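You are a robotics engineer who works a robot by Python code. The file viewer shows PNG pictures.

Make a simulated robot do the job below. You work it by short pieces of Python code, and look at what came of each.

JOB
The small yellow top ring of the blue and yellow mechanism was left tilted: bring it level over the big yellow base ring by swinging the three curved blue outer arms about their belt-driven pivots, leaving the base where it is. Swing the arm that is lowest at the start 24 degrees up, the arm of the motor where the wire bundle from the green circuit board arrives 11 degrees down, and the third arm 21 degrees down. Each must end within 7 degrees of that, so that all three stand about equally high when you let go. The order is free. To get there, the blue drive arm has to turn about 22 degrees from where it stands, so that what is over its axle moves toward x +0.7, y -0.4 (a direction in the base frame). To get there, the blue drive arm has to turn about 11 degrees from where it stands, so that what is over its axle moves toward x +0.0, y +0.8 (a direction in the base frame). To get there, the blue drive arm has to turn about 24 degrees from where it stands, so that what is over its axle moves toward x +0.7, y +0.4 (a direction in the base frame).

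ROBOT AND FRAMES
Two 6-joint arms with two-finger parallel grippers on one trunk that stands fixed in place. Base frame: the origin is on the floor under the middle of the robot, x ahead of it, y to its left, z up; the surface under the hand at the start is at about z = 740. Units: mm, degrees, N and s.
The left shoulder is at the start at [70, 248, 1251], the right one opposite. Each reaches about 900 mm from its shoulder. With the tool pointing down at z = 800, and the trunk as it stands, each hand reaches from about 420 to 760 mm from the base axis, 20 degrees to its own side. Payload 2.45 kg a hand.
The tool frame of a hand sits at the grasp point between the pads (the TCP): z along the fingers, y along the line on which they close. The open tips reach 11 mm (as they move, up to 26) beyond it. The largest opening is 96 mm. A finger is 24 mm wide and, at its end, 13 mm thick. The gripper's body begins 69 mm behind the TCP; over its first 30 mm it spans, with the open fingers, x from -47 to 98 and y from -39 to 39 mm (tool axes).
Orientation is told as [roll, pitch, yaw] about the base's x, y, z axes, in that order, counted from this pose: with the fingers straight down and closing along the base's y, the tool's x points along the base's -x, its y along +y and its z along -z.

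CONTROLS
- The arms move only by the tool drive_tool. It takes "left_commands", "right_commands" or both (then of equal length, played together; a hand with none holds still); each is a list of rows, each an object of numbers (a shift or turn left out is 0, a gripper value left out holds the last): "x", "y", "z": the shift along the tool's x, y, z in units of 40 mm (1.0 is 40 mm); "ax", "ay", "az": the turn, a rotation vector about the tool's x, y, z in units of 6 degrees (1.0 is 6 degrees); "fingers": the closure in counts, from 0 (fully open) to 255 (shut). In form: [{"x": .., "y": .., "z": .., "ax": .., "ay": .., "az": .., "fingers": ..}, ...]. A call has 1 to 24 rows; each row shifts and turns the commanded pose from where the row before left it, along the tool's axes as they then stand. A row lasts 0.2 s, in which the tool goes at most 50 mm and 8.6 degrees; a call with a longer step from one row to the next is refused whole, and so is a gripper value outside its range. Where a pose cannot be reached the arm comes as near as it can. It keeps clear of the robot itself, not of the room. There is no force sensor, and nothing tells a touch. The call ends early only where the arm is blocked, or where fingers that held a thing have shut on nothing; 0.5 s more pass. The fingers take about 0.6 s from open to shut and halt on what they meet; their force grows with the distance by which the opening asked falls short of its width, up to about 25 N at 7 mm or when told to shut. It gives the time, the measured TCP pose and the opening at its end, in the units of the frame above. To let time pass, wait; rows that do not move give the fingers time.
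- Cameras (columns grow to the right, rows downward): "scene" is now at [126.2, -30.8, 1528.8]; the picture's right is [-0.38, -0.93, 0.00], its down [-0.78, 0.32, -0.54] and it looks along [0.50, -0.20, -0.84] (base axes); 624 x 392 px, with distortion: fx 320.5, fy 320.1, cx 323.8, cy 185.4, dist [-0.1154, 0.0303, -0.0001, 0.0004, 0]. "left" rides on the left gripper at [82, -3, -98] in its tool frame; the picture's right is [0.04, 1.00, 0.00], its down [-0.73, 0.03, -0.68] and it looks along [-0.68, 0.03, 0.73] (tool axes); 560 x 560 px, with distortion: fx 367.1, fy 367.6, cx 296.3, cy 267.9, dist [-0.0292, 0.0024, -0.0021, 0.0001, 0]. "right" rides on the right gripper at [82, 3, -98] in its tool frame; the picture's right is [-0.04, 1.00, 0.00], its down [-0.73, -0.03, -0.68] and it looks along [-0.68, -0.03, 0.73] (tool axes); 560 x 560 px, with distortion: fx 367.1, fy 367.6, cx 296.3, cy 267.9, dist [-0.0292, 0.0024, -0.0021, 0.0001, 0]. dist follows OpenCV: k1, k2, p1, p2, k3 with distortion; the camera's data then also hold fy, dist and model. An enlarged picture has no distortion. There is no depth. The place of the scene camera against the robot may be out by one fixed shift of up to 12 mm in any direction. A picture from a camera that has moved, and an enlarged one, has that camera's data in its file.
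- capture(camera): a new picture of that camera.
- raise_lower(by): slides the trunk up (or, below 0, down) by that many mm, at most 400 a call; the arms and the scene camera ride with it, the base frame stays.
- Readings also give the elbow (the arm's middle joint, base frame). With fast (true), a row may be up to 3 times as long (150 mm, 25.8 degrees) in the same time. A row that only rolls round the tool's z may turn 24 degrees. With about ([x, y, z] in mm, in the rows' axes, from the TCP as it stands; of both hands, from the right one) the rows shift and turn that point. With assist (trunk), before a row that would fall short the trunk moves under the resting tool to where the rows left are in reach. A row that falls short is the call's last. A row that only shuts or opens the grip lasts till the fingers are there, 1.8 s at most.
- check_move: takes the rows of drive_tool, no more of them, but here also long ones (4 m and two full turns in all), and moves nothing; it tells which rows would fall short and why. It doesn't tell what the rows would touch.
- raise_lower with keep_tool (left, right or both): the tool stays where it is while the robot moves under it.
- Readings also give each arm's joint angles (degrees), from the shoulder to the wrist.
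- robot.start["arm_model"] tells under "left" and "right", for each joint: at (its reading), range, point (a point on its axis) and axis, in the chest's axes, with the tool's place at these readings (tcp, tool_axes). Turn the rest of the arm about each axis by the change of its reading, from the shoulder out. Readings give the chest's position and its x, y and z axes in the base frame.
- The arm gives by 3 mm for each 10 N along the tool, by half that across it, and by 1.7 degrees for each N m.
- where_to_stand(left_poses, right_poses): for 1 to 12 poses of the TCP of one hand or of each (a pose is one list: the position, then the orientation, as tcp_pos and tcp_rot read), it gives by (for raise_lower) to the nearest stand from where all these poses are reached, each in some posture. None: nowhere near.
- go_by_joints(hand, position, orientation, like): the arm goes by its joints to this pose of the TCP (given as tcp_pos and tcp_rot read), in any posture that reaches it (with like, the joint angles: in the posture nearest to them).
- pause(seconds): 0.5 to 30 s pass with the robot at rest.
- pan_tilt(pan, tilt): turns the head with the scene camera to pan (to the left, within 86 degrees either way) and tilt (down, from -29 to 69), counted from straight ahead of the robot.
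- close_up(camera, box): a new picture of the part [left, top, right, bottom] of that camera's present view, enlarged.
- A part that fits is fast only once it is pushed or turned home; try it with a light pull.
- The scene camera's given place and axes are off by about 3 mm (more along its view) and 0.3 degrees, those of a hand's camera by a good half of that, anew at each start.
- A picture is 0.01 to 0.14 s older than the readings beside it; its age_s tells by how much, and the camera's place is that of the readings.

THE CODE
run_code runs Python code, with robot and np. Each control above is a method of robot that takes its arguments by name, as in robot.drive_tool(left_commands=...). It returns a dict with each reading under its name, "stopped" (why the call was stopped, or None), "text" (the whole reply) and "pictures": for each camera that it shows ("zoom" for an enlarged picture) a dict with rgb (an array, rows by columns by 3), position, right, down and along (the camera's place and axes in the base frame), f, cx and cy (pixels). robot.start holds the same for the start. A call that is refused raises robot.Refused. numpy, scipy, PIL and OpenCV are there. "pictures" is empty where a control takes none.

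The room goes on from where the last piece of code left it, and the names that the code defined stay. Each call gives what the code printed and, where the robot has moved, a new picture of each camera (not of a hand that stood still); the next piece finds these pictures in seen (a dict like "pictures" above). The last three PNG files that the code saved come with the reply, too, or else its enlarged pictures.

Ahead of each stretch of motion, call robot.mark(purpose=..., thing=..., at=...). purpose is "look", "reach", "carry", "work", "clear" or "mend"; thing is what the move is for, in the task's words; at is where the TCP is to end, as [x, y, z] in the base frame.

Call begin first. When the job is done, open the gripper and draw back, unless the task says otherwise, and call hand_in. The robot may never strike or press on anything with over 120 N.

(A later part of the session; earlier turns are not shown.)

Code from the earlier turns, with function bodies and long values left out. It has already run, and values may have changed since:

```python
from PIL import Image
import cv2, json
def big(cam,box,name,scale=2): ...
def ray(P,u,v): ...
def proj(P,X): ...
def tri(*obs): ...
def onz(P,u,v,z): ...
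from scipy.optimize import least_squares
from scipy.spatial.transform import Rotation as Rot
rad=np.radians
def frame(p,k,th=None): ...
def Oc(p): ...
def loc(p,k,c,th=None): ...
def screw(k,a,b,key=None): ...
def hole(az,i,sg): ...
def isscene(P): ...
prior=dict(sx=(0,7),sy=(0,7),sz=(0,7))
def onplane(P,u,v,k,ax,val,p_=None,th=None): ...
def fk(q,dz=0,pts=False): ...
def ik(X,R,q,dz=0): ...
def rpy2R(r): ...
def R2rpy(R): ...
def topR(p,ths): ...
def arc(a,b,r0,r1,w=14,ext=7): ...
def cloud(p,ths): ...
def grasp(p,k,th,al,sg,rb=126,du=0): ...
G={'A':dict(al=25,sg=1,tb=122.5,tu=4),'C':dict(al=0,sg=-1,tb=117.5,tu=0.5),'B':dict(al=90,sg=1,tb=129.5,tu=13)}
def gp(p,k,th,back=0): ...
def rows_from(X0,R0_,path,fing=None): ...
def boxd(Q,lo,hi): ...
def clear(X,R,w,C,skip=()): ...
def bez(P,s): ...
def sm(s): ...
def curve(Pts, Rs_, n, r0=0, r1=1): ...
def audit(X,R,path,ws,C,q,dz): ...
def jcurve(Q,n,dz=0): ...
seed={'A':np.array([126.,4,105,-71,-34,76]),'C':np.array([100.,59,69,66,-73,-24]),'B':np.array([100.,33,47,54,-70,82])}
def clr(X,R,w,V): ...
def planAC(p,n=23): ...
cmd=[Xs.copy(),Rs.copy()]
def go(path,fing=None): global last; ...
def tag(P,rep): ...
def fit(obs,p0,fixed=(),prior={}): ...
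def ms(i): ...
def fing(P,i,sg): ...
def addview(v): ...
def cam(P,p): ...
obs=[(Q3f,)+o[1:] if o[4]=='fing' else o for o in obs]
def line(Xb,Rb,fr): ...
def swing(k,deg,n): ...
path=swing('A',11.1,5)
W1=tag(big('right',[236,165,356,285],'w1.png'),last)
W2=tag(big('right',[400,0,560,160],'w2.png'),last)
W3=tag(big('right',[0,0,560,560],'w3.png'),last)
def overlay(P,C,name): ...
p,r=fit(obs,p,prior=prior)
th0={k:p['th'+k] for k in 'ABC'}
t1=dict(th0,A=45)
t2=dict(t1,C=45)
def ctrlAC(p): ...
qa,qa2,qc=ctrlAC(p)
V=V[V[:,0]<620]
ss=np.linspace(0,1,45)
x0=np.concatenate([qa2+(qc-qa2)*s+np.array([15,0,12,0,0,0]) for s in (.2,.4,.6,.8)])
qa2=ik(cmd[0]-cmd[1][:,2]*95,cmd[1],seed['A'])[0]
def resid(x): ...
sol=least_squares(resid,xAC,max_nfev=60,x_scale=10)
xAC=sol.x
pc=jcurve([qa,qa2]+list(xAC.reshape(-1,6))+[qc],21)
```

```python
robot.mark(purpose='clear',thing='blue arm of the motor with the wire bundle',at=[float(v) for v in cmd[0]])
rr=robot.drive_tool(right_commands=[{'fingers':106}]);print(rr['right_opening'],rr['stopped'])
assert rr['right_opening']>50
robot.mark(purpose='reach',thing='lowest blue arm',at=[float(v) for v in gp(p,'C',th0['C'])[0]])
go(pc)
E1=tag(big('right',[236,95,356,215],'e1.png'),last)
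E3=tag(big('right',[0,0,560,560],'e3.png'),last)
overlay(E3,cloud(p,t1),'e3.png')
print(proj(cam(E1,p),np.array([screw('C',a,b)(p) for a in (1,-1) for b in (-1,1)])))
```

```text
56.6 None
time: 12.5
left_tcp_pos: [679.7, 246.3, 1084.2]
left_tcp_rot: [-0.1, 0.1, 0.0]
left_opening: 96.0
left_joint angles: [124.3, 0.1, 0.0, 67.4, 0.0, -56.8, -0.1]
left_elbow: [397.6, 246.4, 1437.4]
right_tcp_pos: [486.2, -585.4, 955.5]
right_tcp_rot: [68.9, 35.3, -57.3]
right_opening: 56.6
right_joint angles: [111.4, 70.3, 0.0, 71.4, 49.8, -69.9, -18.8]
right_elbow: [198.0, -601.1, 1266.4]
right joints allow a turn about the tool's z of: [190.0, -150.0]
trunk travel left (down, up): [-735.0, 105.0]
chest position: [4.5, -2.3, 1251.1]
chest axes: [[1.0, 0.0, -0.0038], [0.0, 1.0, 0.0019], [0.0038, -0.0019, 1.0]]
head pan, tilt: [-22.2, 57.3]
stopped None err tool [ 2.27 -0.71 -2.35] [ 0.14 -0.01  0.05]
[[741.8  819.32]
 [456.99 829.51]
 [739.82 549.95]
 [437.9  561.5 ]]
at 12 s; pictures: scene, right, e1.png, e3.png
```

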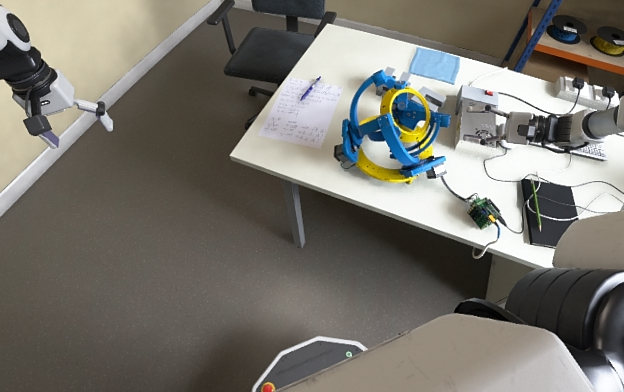

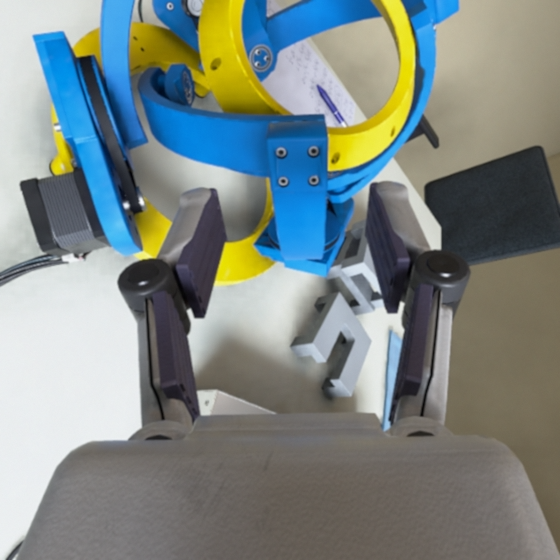

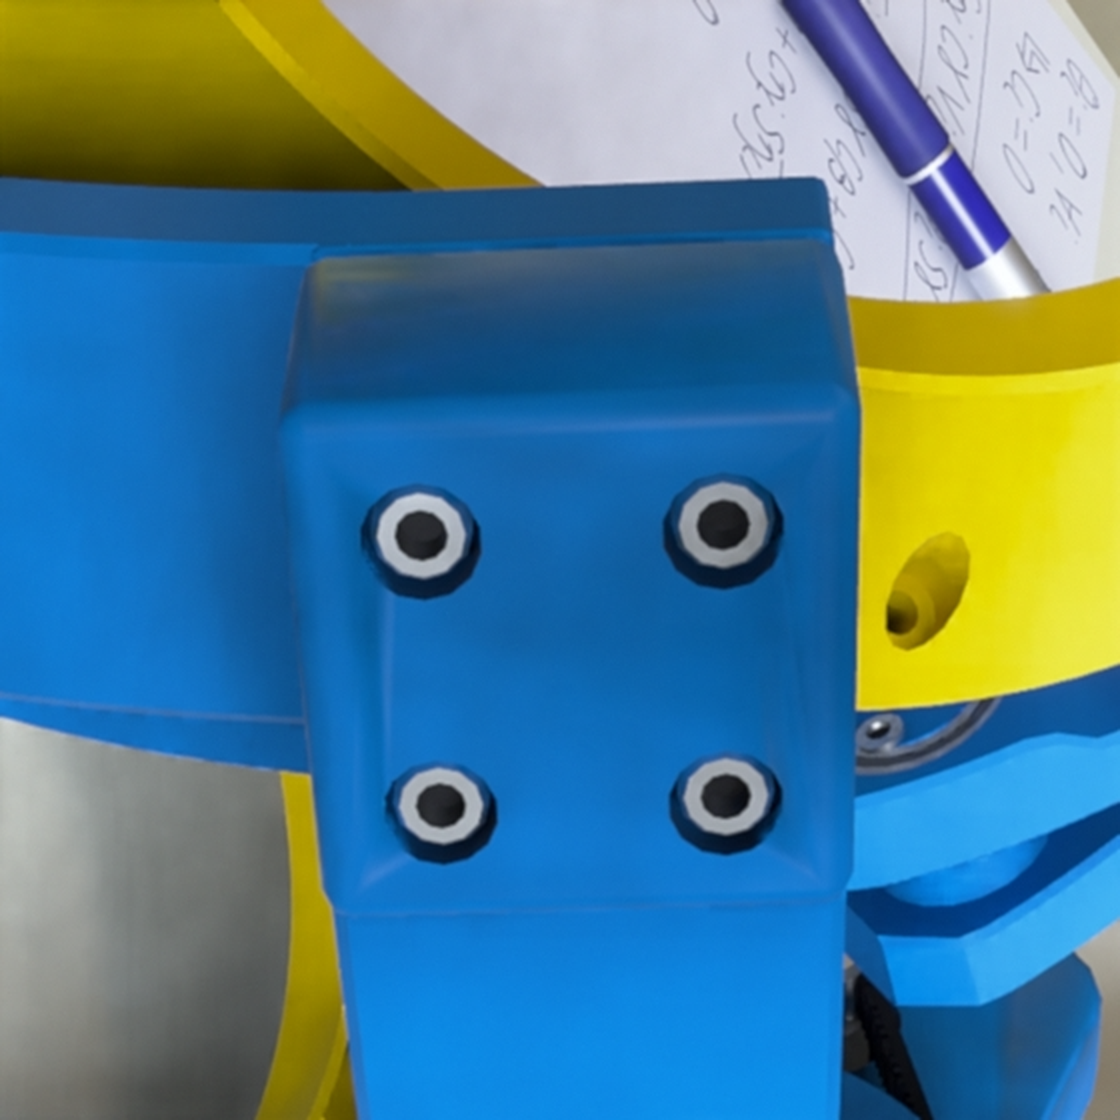

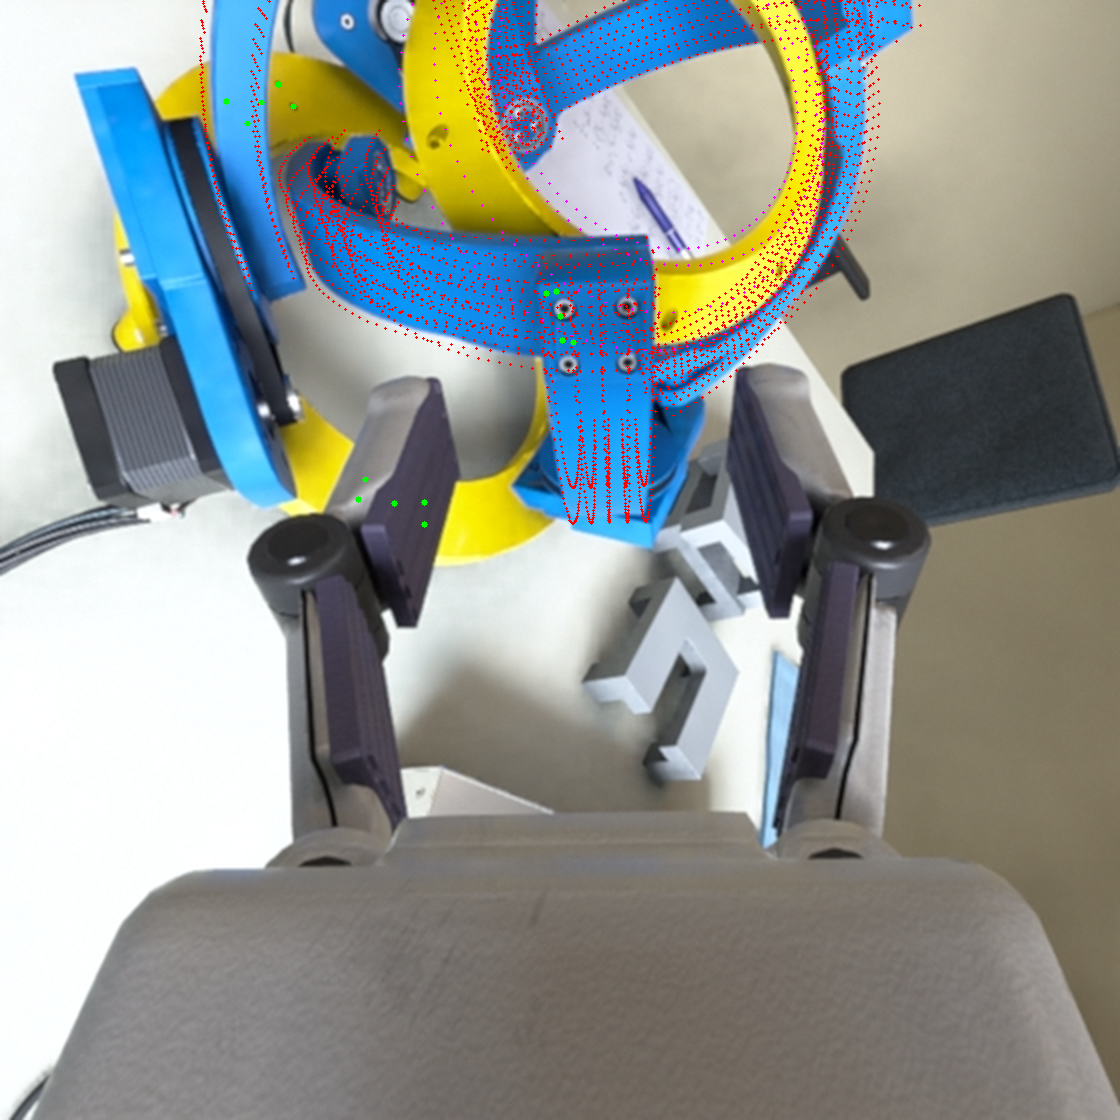

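```python
for P in (E1,E3): P['view']='v3'
addview('v3')
for u,v,a,b in [(726,797,1,-1),(441,806,1,1),(723,524,-1,-1),(421,535,-1,1)]: obs.append((E1,u,v,screw('C',a,b),'scrC3'))
obs.append((E3,348,22,ms(1),'ms1'));obs.append((E3,522,118,lambda p:loc(p,'A',[0,p['eb'],p['re']],p['tA1']),'elbA'))
p,r=fit(obs,p,prior=prior);print(r[-6:])
th0={k:p['th'+k] for k in 'ABC'}
assert np.linalg.norm(Oc(p)-[618.4,-454.9,898.3])<3
off=0.9*(cmd[0]-np.array(last['right_tcp_pos']))
Xg,Rg=gp(p,'C',th0['C']);print(Xg,(Xg-np.array(last['right_tcp_pos']))@Rg,off)
robot.mark(purpose='reach',thing='lowest blue arm',at=[float(v) for v in Xg])
go(line(Xg+off,Rg,[.2,.55,.85,1,1,1]),[106,106,115,135,165,194])
print((Xg-np.array(last['right_tcp_pos']))@Rg)
```

```text
x 619.34±1.03, y -454.52±0.61, z 897.74±0.83, psi 2.61±0.13, e 35.09±0.16, thA 33.91±0.17, thB 23.85±0.25, thC 69.03±0.13, s 7.51±0.06, du 0.20±0.41, Rb 133.05±0.57, rh0 104.94±0.42, rh1 100.39±0.39, rh2 110.47±0.42, ah1 8.51±0.07, ah2 8.50±0.07, zb 782.27±1.13, rp 117.14±0.58, eb 0.89±0.34, re 84.51±0.48, m0 129.79±0.56, m1 0.23±0.52, m2 -56.73±0.31, sx 5.92±2.06, sy -5.12±1.95, sz -6.95±2.77, hx 0.33±0.86, hy 0.49±0.27, hz -1.44±1.08, ha 0.02±0.08, hb 0.03±0.08, hc 0.21±0.11, sa 0.03±0.10, sb 0.21±0.08, sc -0.13±0.12, n0 142.19±0.68, n1b -16.12±0.65, n1t -71.63±0.44, n2b 15.20±0.60, n2t -71.91±0.43, f1x 12.22±1.11, f1z 19.61±1.59, f2x -5.15±1.26, f2z -26.15±1.33, v0x 0.42±0.54, v0y 0.25±0.51, v0z -0.02±0.49, v0a -0.02±0.07, v0b -0.02±0.07, v0c 0.03±0.09, v1x -0.14±0.49, v1y 0.49±0.52, v1z -0.32±0.49, v1a 0.01±0.08, v1b 0.05±0.07, v1c -0.04±0.09, tA1 44.17±0.24, v2x -0.52±0.52, v2y -0.09±0.51, v2z -0.01±0.49, v2a 0.07±0.10, v2b -0.03±0.08, v2c -0.01±0.09, v3x 0.16±0.56, v3y -0.64±0.61, v3z 0.43±0.60, v3a -0.04±0.09, v3b 0.03±0.09,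 v3c -0.03±0.09
[[ 0.09 -0.16]
 [ 0.14 -0.03]
 [ 0.02 -0.02]
 [ 0.07  0.08]
 [-0.69 -0.31]
 [ 0.63  0.85]]
[ 523.61 -550.93  939.03] [-2.21  0.58 53.42] [ 2.7  -0.13 -1.32]
time: 14.6
left_tcp_pos: [679.8, 246.1, 1084.1]
left_tcp_rot: [-0.1, 0.1, 0.0]
left_opening: 96.0
left_joint angles: [124.4, 0.1, 0.0, 67.5, 0.0, -56.7, -0.1]
left_elbow: [397.6, 246.4, 1437.4]
right_tcp_pos: [522.6, -551.5, 938.7]
right_tcp_rot: [69.1, 35.1, -57.6]
right_opening: 28.6
right_joint angles: [104.5, 61.8, 0.0, 72.3, 62.3, -70.5, -24.4]
right_elbow: [250.3, -575.6, 1264.2]
right joints allow a turn about the tool's z of: [190.0, -140.0]
trunk travel left (down, up): [-735.0, 105.0]
chest position: [4.8, -2.4, 1251.1]
chest axes: [[1.0, 0.0, -0.0041], [0.0, 1.0, 0.002], [0.0041, -0.002, 1.0]]
head pan, tilt: [-22.2, 57.3]
stopped None err tool [ 1.9  -1.31 -3.11] [-0.19 -0.16  0.07]
[0.13 0.7  0.97]
at 15 s; pictures: scene, right
```

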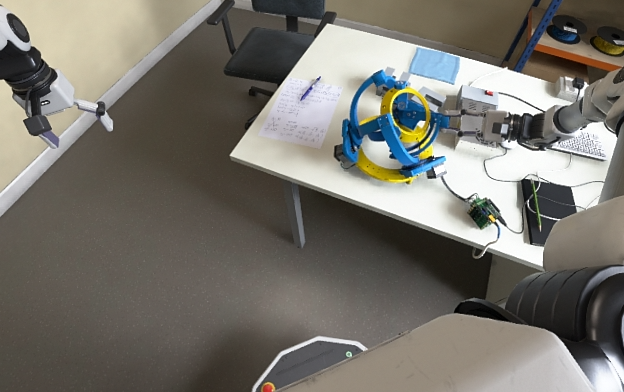

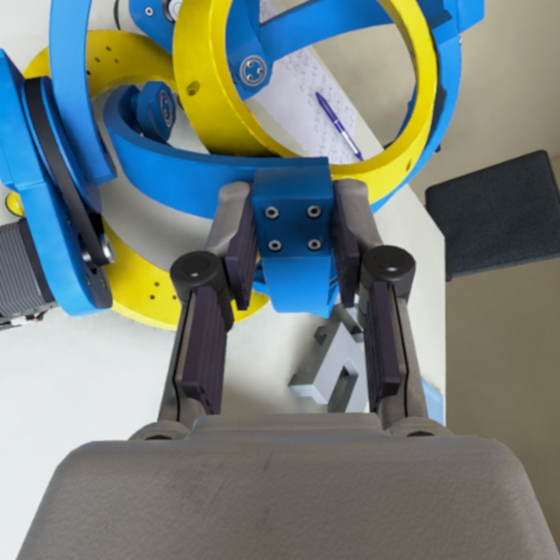

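```python
def swing(k,deg,n):
    u=frame(p,k)[:,0];O=Oc(p)+off;X,R=cmd
    w=np.minimum(np.minimum((np.arange(n)+.8)/2,(n-np.arange(n)-.2)/2),1);c=np.cumsum(w)/w.sum()
    out=[]
    for s in c:
        M=Rot.from_rotvec(u*rad(deg*s)).as_matrix();out.append((O+M@(X-O),M@R))
    return out
path=swing('C',-24.5,8)
robot.mark(purpose='work',thing='lowest blue arm',at=[float(v) for v in path[-1][0]-off])
go(path)
F1=tag(big('right',[236,165,356,285],'f1.png'),last)
F3=tag(big('right',[0,0,560,560],'f3.png'),last)
p['tC1']=45
overlay(F3,cloud(p,dict(th0,A=44.5,C=45)),'f3.png')
print(proj(cam(F1,p),np.array([screw('C',a,b,'tC1')(p) for a in (1,-1) for b in (-1,1)])))
```

```text
time: 16.6
left_tcp_pos: [679.2, 246.1, 1084.5]
left_tcp_rot: [-0.1, 0.0, 0.0]
left_opening: 96.0
left_joint angles: [124.4, 0.1, 0.0, 67.6, 0.0, -56.7, -0.1]
left_elbow: [397.3, 251.3, 1438.3]
right_tcp_pos: [566.1, -557.8, 979.1]
right_tcp_rot: [44.0, 35.3, -57.4]
right_opening: 28.6
right_joint angles: [108.6, 52.7, 0.0, 56.1, 36.1, -73.1, 4.2]
right_elbow: [295.7, -546.4, 1291.6]
right joints allow a turn about the tool's z of: [160.0, -170.0]
trunk travel left (down, up): [-735.0, 105.0]
chest position: [4.2, -2.1, 1251.2]
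chest axes: [[1.0, -0.0002, -0.0036], [0.0002, 1.0, 0.0018], [0.0036, -0.0018, 1.0]]
head pan, tilt: [-22.2, 57.3]
stopped None err tool [ 1.6  -2.92 -1.49] [0.53 0.14 0.15]
[[751.06 760.76]
 [386.86 769.7 ]
 [747.65 455.74]
 [355.22 466.91]]
at 17 s; pictures: scene, right, f1.png, f3.png
```

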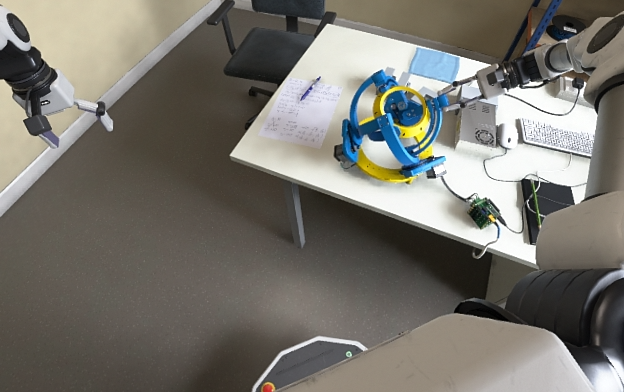

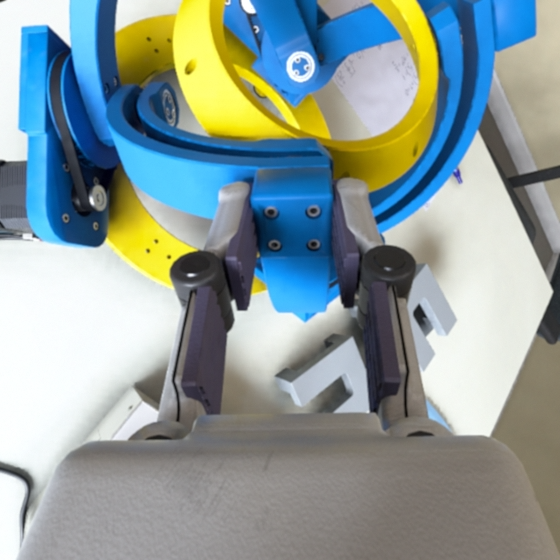

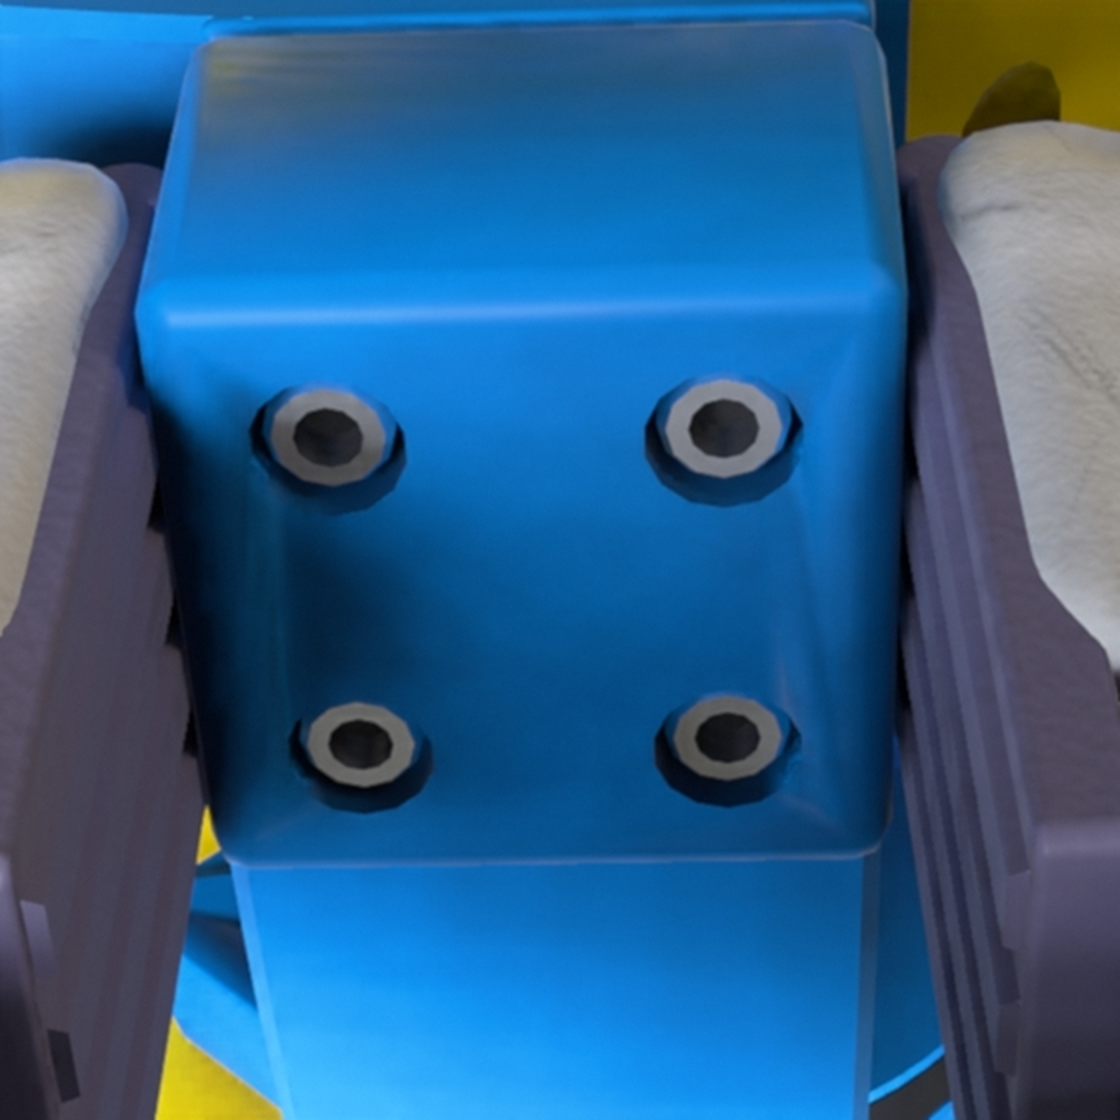

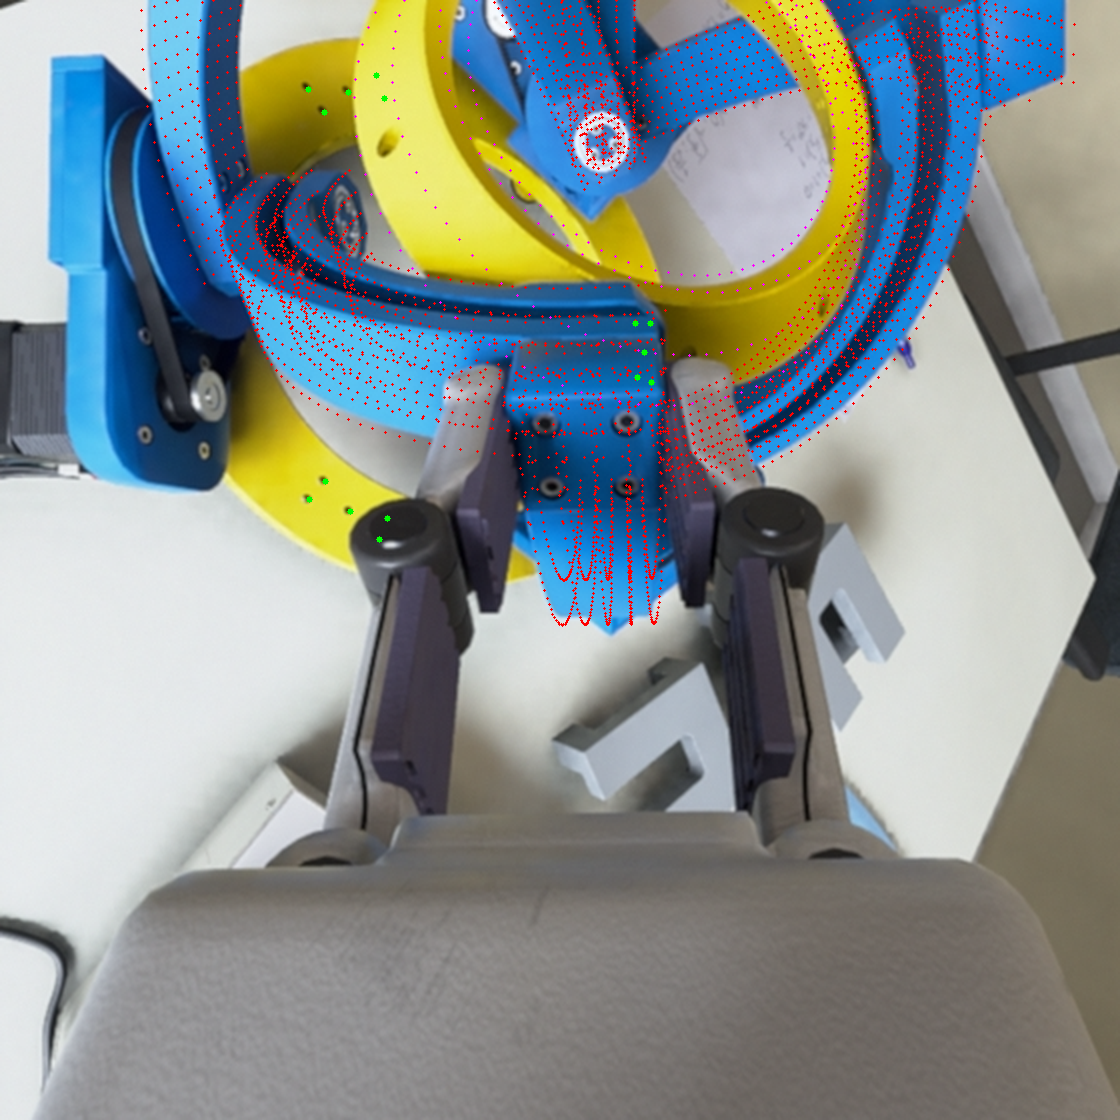

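```python
for P in (F1,F3): P['view']='v4'
addview('v4')
obs=[o for o in obs if o[4]!='elbA']
for u,v,a,b in [(728,737,1,-1),(360,744,1,1),(724,428,-1,-1),(328,437,-1,1)]: obs.append((F1,u,v,screw('C',a,b,'tC1'),'scrC4'))
obs.append((F3,210,396,lambda p:loc(p,'A',[p['m0'],p['m1'],p['m2']],0),'pul'))
p,r=fit(obs,p,prior=prior);print(r[-5:])
th0={k:p['th'+k] for k in 'ABC'};t2=dict(th0,A=p['tA1'],C=p['tC1']);t3=dict(t2,B=45.3)
off=np.array([3.,0,-.5])
G['B']=dict(al=96,sg=1,tb=129.5,tu=10)
Xa,Ra=cmd[0]-off,cmd[1];Xc,Rc=gp(p,'B',th0['B'],50)
pb=curve([Xa,Xa-Ra[:,2]*100,gp(p,'B',th0['B'],130)[0],Xc],[Ra,Rc],14,0.05,1)
q=audit(Xa,Ra,pb+[gp(p,'B',th0['B'],20),gp(p,'B',th0['B'])],[56]*30,cloud(p,t2),seed['C'],0)
print([clear(*gp(p,'B',a),w,cloud(p,dict(t2,B=a)),skip=['blkB','arc1B','arc2B']) for a in np.linspace(th0['B'],46,3) for w in (28,56)])
wo=lambda L:[(a+off,b) for a,b in L]
print(robot.check_move(right_commands=rows_from(*cmd,wo(pb+[gp(p,'B',a) for a in (24,35,42,44,45,46,47,48,49)])))['text'])
```

```text
x 617.69±0.93, y -454.37±0.56, z 898.65±0.80, psi 2.58±0.12, e 35.26±0.16, thA 34.07±0.17, thB 23.37±0.26, thC 69.01±0.14, s 7.47±0.06, du -0.22±0.41, Rb 132.42±0.55, rh0 104.48±0.39, rh1 100.00±0.36, rh2 110.02±0.39, ah1 8.52±0.07, ah2 8.51±0.07, zb 783.37±1.06, rp 116.85±0.56, eb 0.03±0.35, re 83.86±0.42, m0 129.45±0.53, m1 0.39±0.51, m2 -56.59±0.29, sx 7.97±2.03, sy -5.76±1.89, sz -8.71±2.64, hx 0.36±0.84, hy 0.59±0.28, hz -1.07±0.98, ha 0.10±0.08, hb 0.14±0.08, hc 0.17±0.10, sa -0.00±0.10, sb 0.30±0.08, sc -0.21±0.12, n0 141.28±0.66, n1b -15.19±0.64, n1t -71.96±0.41, n2b 15.74±0.59, n2t -72.00±0.41, f1x 12.48±1.09, f1z 20.10±1.52, f2x -5.02±1.27, f2z -25.59±1.27, v0x 0.27±0.52, v0y 0.79±0.55, v0z 0.18±0.49, v0a 0.03±0.07, v0b -0.06±0.08, v0c -0.03±0.09, v1x -0.33±0.48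, v1y 0.16±0.49, v1z -0.30±0.48, v1a 0.03±0.08, v1b 0.05±0.07, v1c 0.00±0.09, tA1 44.69±0.25, v2x -0.31±0.49, v2y -0.16±0.51, v2z -0.20±0.49, v2a -0.01±0.09, v2b 0.03±0.08, v2c -0.02±0.09, v3x -0.02±0.54, v3y -0.22±0.48, v3z 0.42±0.56, v3a 0.00±0.09, v3b 0.02±0.09, v3c 0.07±0.09, tC1 44.87±0.26, v4x 0.33±0.52, v4y -0.43±0.49, v4z -0.03±0.59, v4a -0.01±0.09, v4b -0.03±0.09, v4c -0.03±0.10
[[-0.03  0.04]
 [ 0.04  0.1 ]
 [-0.02  0.04]
 [ 0.01  0.1 ]
 [ 0.09 -0.08]]
[ 563. -565.  986.] step 10 0.0 [107.  53.  53.  37. -75.   4.] 0 (12.6, 'f-', 'arc1C') forearm 222
[ 559. -578. 1002.] step 21 1.6 [109.  54.  52.  35. -77.   8.] 0 (16.1, 'f-', 'blkC') forearm 243
[ 562. -582. 1018.] step 17 6.5 [110.  54.  50.  35. -79.  16.] 0 (25.2, 'f-', 'blkC') forearm 254
[ 569. -579. 1027.] step 12 7.0 [110.  54.  49.  35. -80.  24.] 0 (25.6, 'f-', 'blkC') forearm 255
[ 577. -573. 1034.] step 12 7.0 [110.  53.  49.  36. -80.  31.] 0 (21.9, 'f-', 'blkC') forearm 252
[ 586. -565. 1039.] step 13 6.9 [110.  52.  50.  37. -80.  39.] 0 (18.6, 'f-', 'blkC') forearm 247
[ 595. -556. 1042.] step 14 6.8 [111.  51.  50.  39. -79.  46.] 0 (24.4, 'f-', 'blkC') forearm 239
[ 605. -545. 1044.] step 15 6.8 [111.  49.  51.  40. -78.  52.] 0 (36.8, 'f-', 'blkC') forearm 231
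[ 616. -533. 1046.] step 16 6.6 [110.  48.  51.  42. -77.  59.] 0 (48.3, 'k-', 'blkC') forearm 220
[ 628. -519. 1045.] step 18 6.5 [110.  46.  52.  44. -76.  65.] 0 (58.0, 'k-', 'blkC') forearm 208
[ 641. -503. 1043.] step 21 6.2 [110.  44.  53.  47. -74.  71.] 0 (51.9, 'body', 'blkC') forearm 194
[ 653. -486. 1037.] step 22 4.7 [109.  42.  54.  50. -72.  75.] 0 (47.3, 'body', 'blkC') forearm 178
[ 662. -472. 1031.] step 18 2.0 [108.  41.  54.  52. -71.  76.] 0 (35.4, 'f+', 'arc2B') forearm 164
[ 666. -467. 1027.] step 8 0.2 [107.  40.  54.  53. -71.  76.] 0 (27.9, 'f+', 'arc2B') forearm 158
[ 679. -444. 1012.] step 30 0.0 [105.  37.  54.  56. -70.  75.] 0 (4.9, 'f+', 'arc2B') forearm 136
[ 688. -429. 1003.] step 20 0.0 [103.  35.  53.  59. -69.  75.] 0 (4.9, 'f+', 'arc2B') forearm 122
[(15.1, 'k-', 'distB'), (18.9, 'k+', 'distB'), (15.1, 'k-', 'distB'), (19.0, 'k+', 'distB'), (15.2, 'k-', 'distB'), (19.0, 'k+', 'distB')]
every row is in reach
at 17 s; pictures: scene
```

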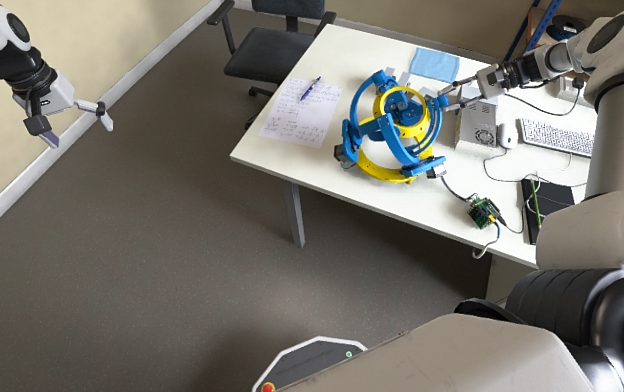

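```python
G['B']['tb']=130.3
Xc,Rc=gp(p,'B',th0['B'],50)
pb=curve([Xa,Xa-Ra[:,2]*108,gp(p,'B',th0['B'],135)[0],Xc],[Ra,Rc],14,0.05,1)
robot.mark(purpose='clear',thing='lowest blue arm',at=[float(v) for v in Xa])
rr=robot.drive_tool(right_commands=[{'fingers':106}]);print(rr['right_opening'],rr['stopped'])
assert rr['right_opening']>50
robot.mark(purpose='reach',thing='third blue arm',at=[float(v) for v in gp(p,'B',th0['B'])[0]])
go(wo(pb))
H1=tag(big('right',[226,95,366,235],'h1.png'),last)
H3=tag(big('right',[0,0,560,560],'h3.png'),last)
overlay(H3,cloud(p,t2),'h3.png')
print(proj(cam(H1,p),np.array([screw('B',a,b)(p) for a in (1,-1) for b in (-1,1)])))
```

```text
56.6 None
time: 20.8
left_tcp_pos: [679.8, 246.3, 1084.2]
left_tcp_rot: [-0.1, 0.1, 0.0]
left_opening: 96.0
left_joint angles: [124.6, 0.0, 0.0, 67.8, 0.0, -56.5, -0.1]
left_elbow: [398.4, 244.9, 1439.4]
right_tcp_pos: [667.7, -466.0, 1028.8]
right_tcp_rot: [-33.2, 53.7, -158.9]
right_opening: 56.6
right_joint angles: [109.0, 40.3, 0.0, 56.4, 51.5, -69.9, 75.6]
right_elbow: [350.1, -489.2, 1313.8]
right joints allow a turn about the tool's z of: [90.0, -240.0]
trunk travel left (down, up): [-735.0, 105.0]
chest position: [5.2, -1.6, 1251.2]
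chest axes: [[1.0, -0.0001, -0.0048], [0.0001, 1.0, 0.0013], [0.0048, -0.0013, 1.0]]
head pan, tilt: [-22.2, 57.3]
stopped None err tool [ 0.31 -1.69 -1.07] [ 0.28 -0.08 -0.15]
[[455.81 486.17]
 [696.81 477.43]
 [445.87 577.13]
 [703.93 568.02]]
at 21 s; pictures: scene, right, h1.png, h3.png
```

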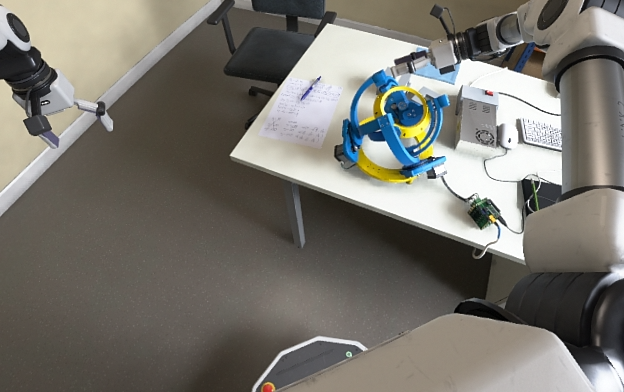

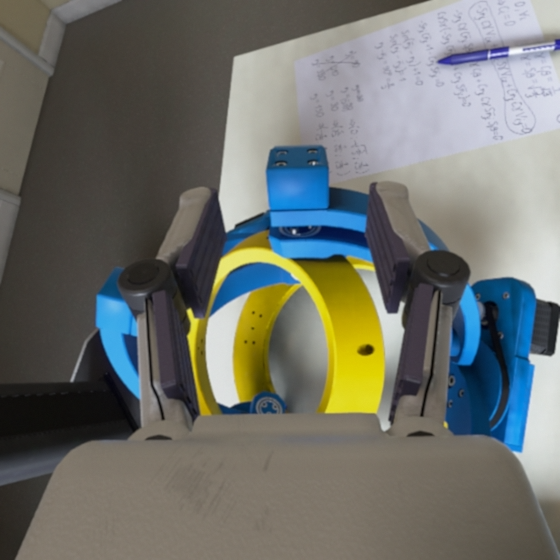

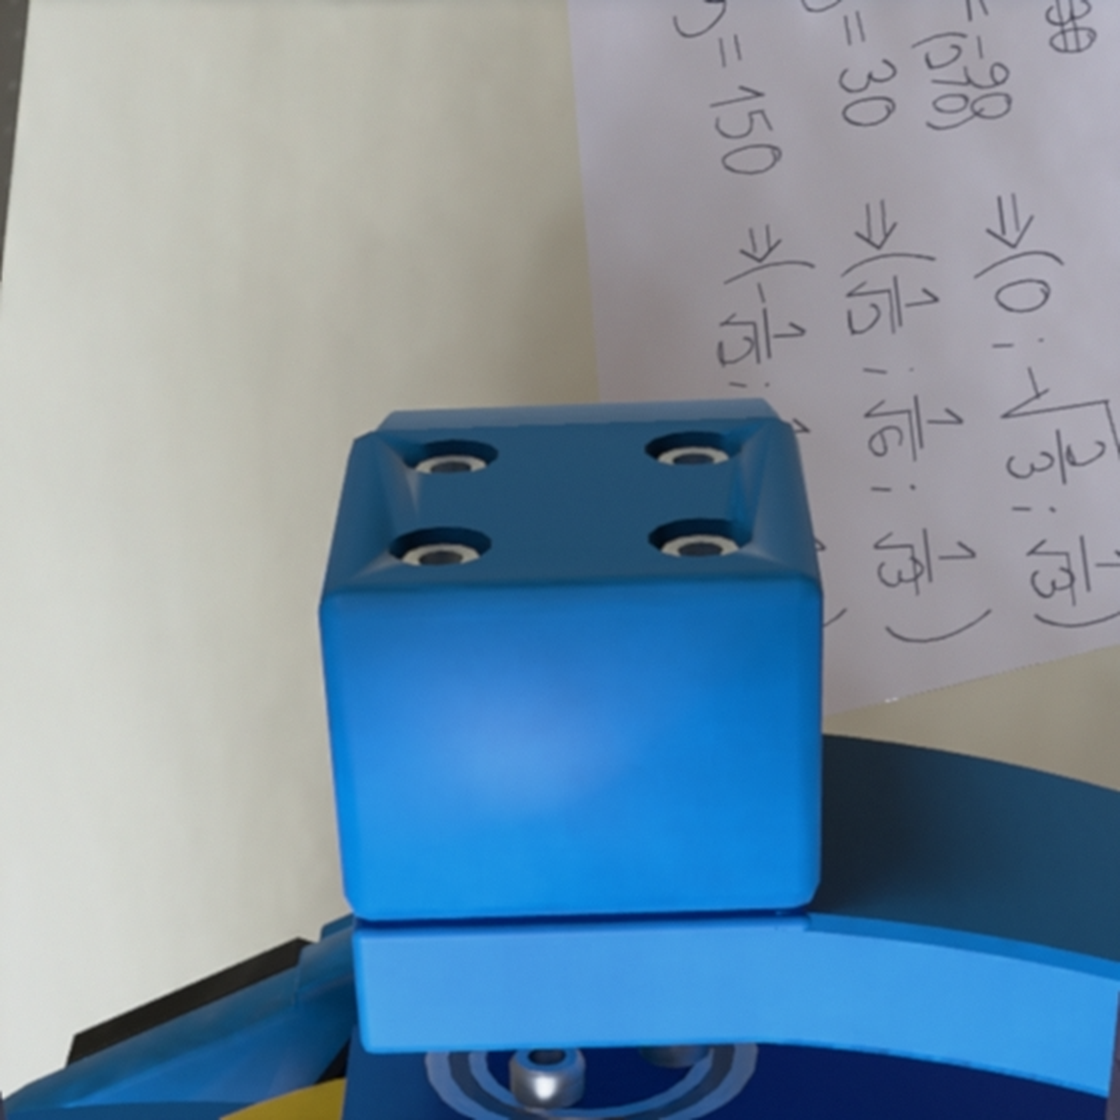

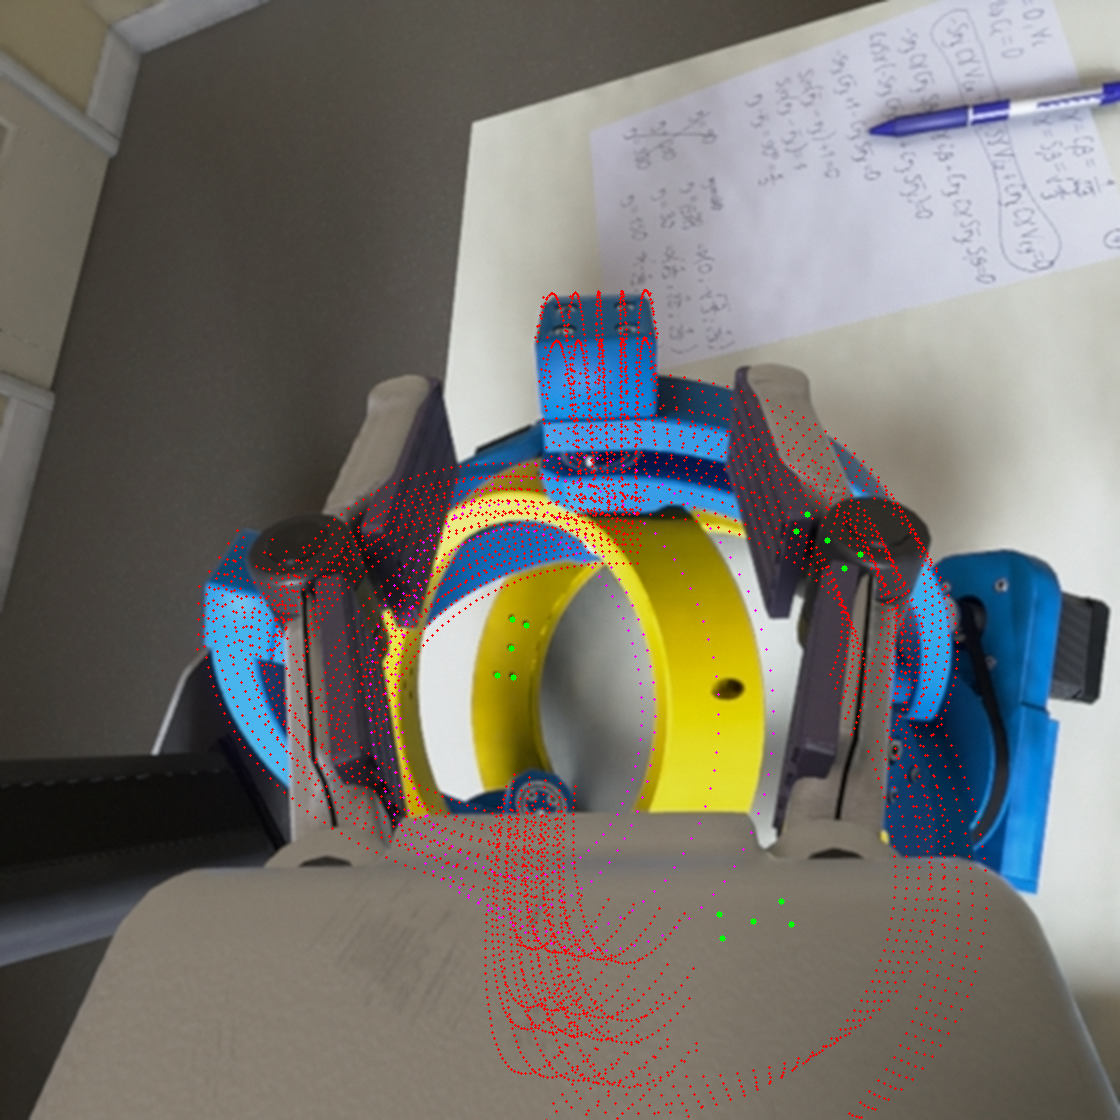

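```python
for P in (H1,H3): P['view']='v5'
addview('v5')
for u,v,a,b in [(453,467,1,-1),(693,458,1,1),(443,558,-1,-1),(701,549,-1,1)]: obs.append((H1,u,v,screw('B',a,b),'scrB5'))
p,r=fit(obs,p,prior=prior);print(r[-4:])
th0={k:p['th'+k] for k in 'ABC'}
assert np.linalg.norm(Oc(p)-[618,-454.5,898.5])<3
off=0.9*(cmd[0]-np.array(last['right_tcp_pos']))
Xg,Rg=gp(p,'B',th0['B']);Xg=Xg+0.5*Rg[:,0];print(Xg,(Xg-np.array(last['right_tcp_pos']))@Rg,off)
robot.mark(purpose='reach',thing='third blue arm',at=[float(v) for v in Xg])
go(line(Xg+off,Rg,[.2,.55,.85,1,1,1]),[106,106,115,135,165,194])
print((Xg-np.array(last['right_tcp_pos']))@Rg)
path=swing('B',21.9,8)
print(robot.check_move(right_commands=rows_from(*cmd,path))['text'])
```

```text
x 618.05±0.52, y -454.29±0.47, z 898.64±0.72, psi 2.59±0.11, e 35.26±0.16, thA 34.06±0.17, thB 23.33±0.23, thC 69.01±0.13, s 7.48±0.06, du -0.21±0.40, Rb 132.63±0.48, rh0 104.63±0.35, rh1 100.14±0.32, rh2 110.17±0.35, ah1 8.52±0.07, ah2 8.51±0.07, zb 783.18±0.91, rp 117.01±0.52, eb -0.00±0.33, re 83.98±0.40, m0 129.64±0.47, m1 0.39±0.50, m2 -56.67±0.27, sx 7.45±1.97, sy -5.28±1.82, sz -7.79±2.42, hx 0.29±0.74, hy 0.59±0.28, hz -1.42±0.94, ha 0.08±0.08, hb 0.13±0.08, hc 0.16±0.10, sa -0.00±0.10, sb 0.30±0.08, sc -0.19±0.12, n0 141.49±0.60, n1b -15.24±0.64, n1t -72.05±0.39, n2b 15.73±0.59, n2t -72.09±0.40, f1x 12.37±1.00, f1z 19.77±1.50, f2x -5.13±1.22, f2z -25.93±1.26, v0x 0.18±0.51, v0y 0.73±0.51, v0z 0.28±0.49, v0a 0.02±0.07, v0b -0.05±0.07, v0c -0.03±0.08, v1x -0.30±0.48, v1y 0.20±0.49, v1z -0.32±0.48, v1a 0.03±0.08, v1b 0.05±0.07, v1c 0.01±0.09, tA1 44.66±0.24, v2x -0.30±0.49, v2y -0.12±0.50, v2z -0.23±0.49, v2a -0.00±0.09, v2b 0.03±0.08, v2c -0.02±0.09, v3x 0.02±0.53, v3y -0.16±0.46, v3z 0.57±0.56, v3a 0.01±0.09, v3b 0.02±0.09, v3c 0.08±0.09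, tC1 44.93±0.25, v4x 0.43±0.50, v4y -0.28±0.45, v4z -0.00±0.59, v4a 0.01±0.09, v4b -0.05±0.09, v4c -0.03±0.10, v5x -0.09±0.56, v5y -0.24±0.54, v5z -0.18±0.57, v5a -0.03±0.10, v5b 0.01±0.10, v5c 0.00±0.10
[[-0.01  0.07]
 [ 0.07  0.07]
 [-0.01 -0.  ]
 [ 0.01 -0.02]]
[ 688.58 -428.53 1003.6 ] [-0.86 -0.47 49.73] [ 1.35 -0.28 -1.2 ]
time: 23.0
left_tcp_pos: [679.8, 246.3, 1084.1]
left_tcp_rot: [-0.1, 0.1, 0.0]
left_opening: 96.0
left_joint angles: [124.6, 0.0, 0.0, 67.8, 0.0, -56.6, -0.1]
left_elbow: [398.4, 244.9, 1439.4]
right_tcp_pos: [686.2, -429.2, 1003.4]
right_tcp_rot: [-32.9, 53.9, -158.8]
right_opening: 28.9
right_joint angles: [105.0, 35.7, 0.0, 55.9, 57.6, -67.9, 73.3]
right_elbow: [373.9, -468.1, 1300.2]
right joints allow a turn about the tool's z of: [90.0, -240.0]
trunk travel left (down, up): [-735.0, 105.0]
chest position: [5.3, -1.5, 1251.2]
chest axes: [[1.0, 0.0, -0.0049], [0.0, 1.0, 0.0013], [0.0049, -0.0013, 1.0]]
head pan, tilt: [-22.2, 57.3]
stopped None err tool [-1.33 -2.73 -2.4 ] [ 0.04  0.06 -0.27]
[1.62 1.2  1.44]
every row is in reach
at 23 s; pictures: scene, right
```

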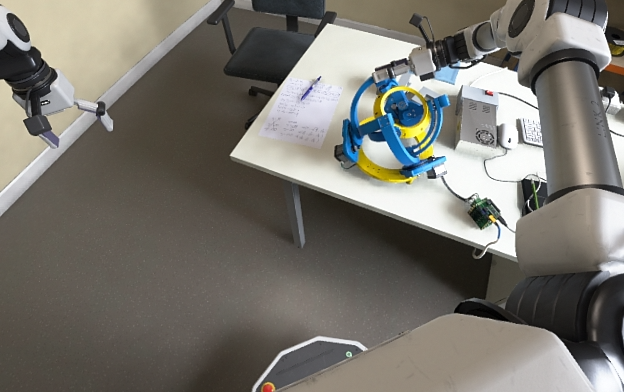

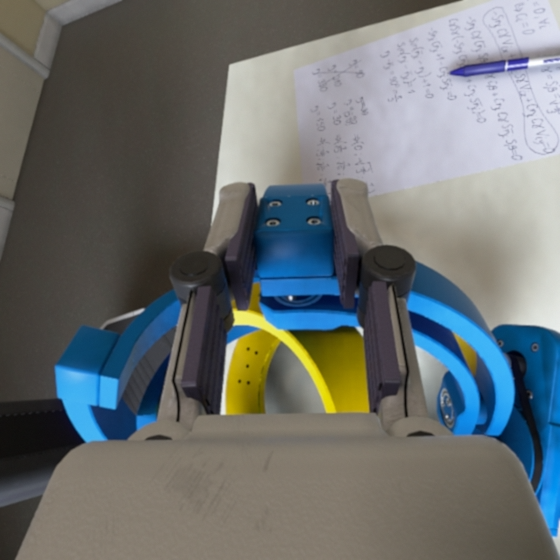

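```python
off=0.85*(cmd[0]-np.array(last['right_tcp_pos']))
path=swing('B',22.0,8)
robot.mark(purpose='work',thing='third blue arm',at=[float(v) for v in path[-1][0]-off])
go(path)
J1=tag(big('right',[236,165,356,285],'j1.png'),last)
J3=tag(big('right',[0,0,560,560],'j3.png'),last)
p['tB1']=45
overlay(J3,cloud(p,dict(A=p['tA1'],C=p['tC1'],B=45)),'j3.png')
print(proj(cam(J1,p),np.array([screw('B',a,b,'tB1')(p) for a in (1,-1) for b in (-1,1)])))
```

```text
time: 25.2
left_tcp_pos: [679.7, 246.5, 1084.2]
left_tcp_rot: [-0.1, 0.1, 0.0]
left_opening: 96.0
left_joint angles: [124.6, 0.0, 0.0, 67.8, 0.0, -56.5, -0.1]
left_elbow: [398.4, 244.9, 1439.4]
right_tcp_pos: [716.5, -462.0, 982.0]
right_tcp_rot: [-48.6, 39.2, 176.9]
right_opening: 28.9
right_joint angles: [92.6, 34.0, 0.0, 34.8, 61.5, -74.4, 103.2]
right_elbow: [381.6, -456.0, 1234.2]
right joints allow a turn about the tool's z of: [60.0, -270.0]
trunk travel left (down, up): [-735.0, 105.0]
chest position: [5.1, -1.3, 1251.3]
chest axes: [[1.0, 0.0, -0.0047], [0.0, 1.0, 0.0011], [0.0047, -0.0011, 1.0]]
head pan, tilt: [-22.2, 57.3]
stopped None err tool [-0.33 -1.13 -2.33] [ 0.17 -0.01 -0.09]
[[406.54 370.97]
 [758.64 357.01]
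 [389.66 546.94]
 [773.51 532.39]]
at 25 s; pictures: scene, right, j1.png, j3.png
```

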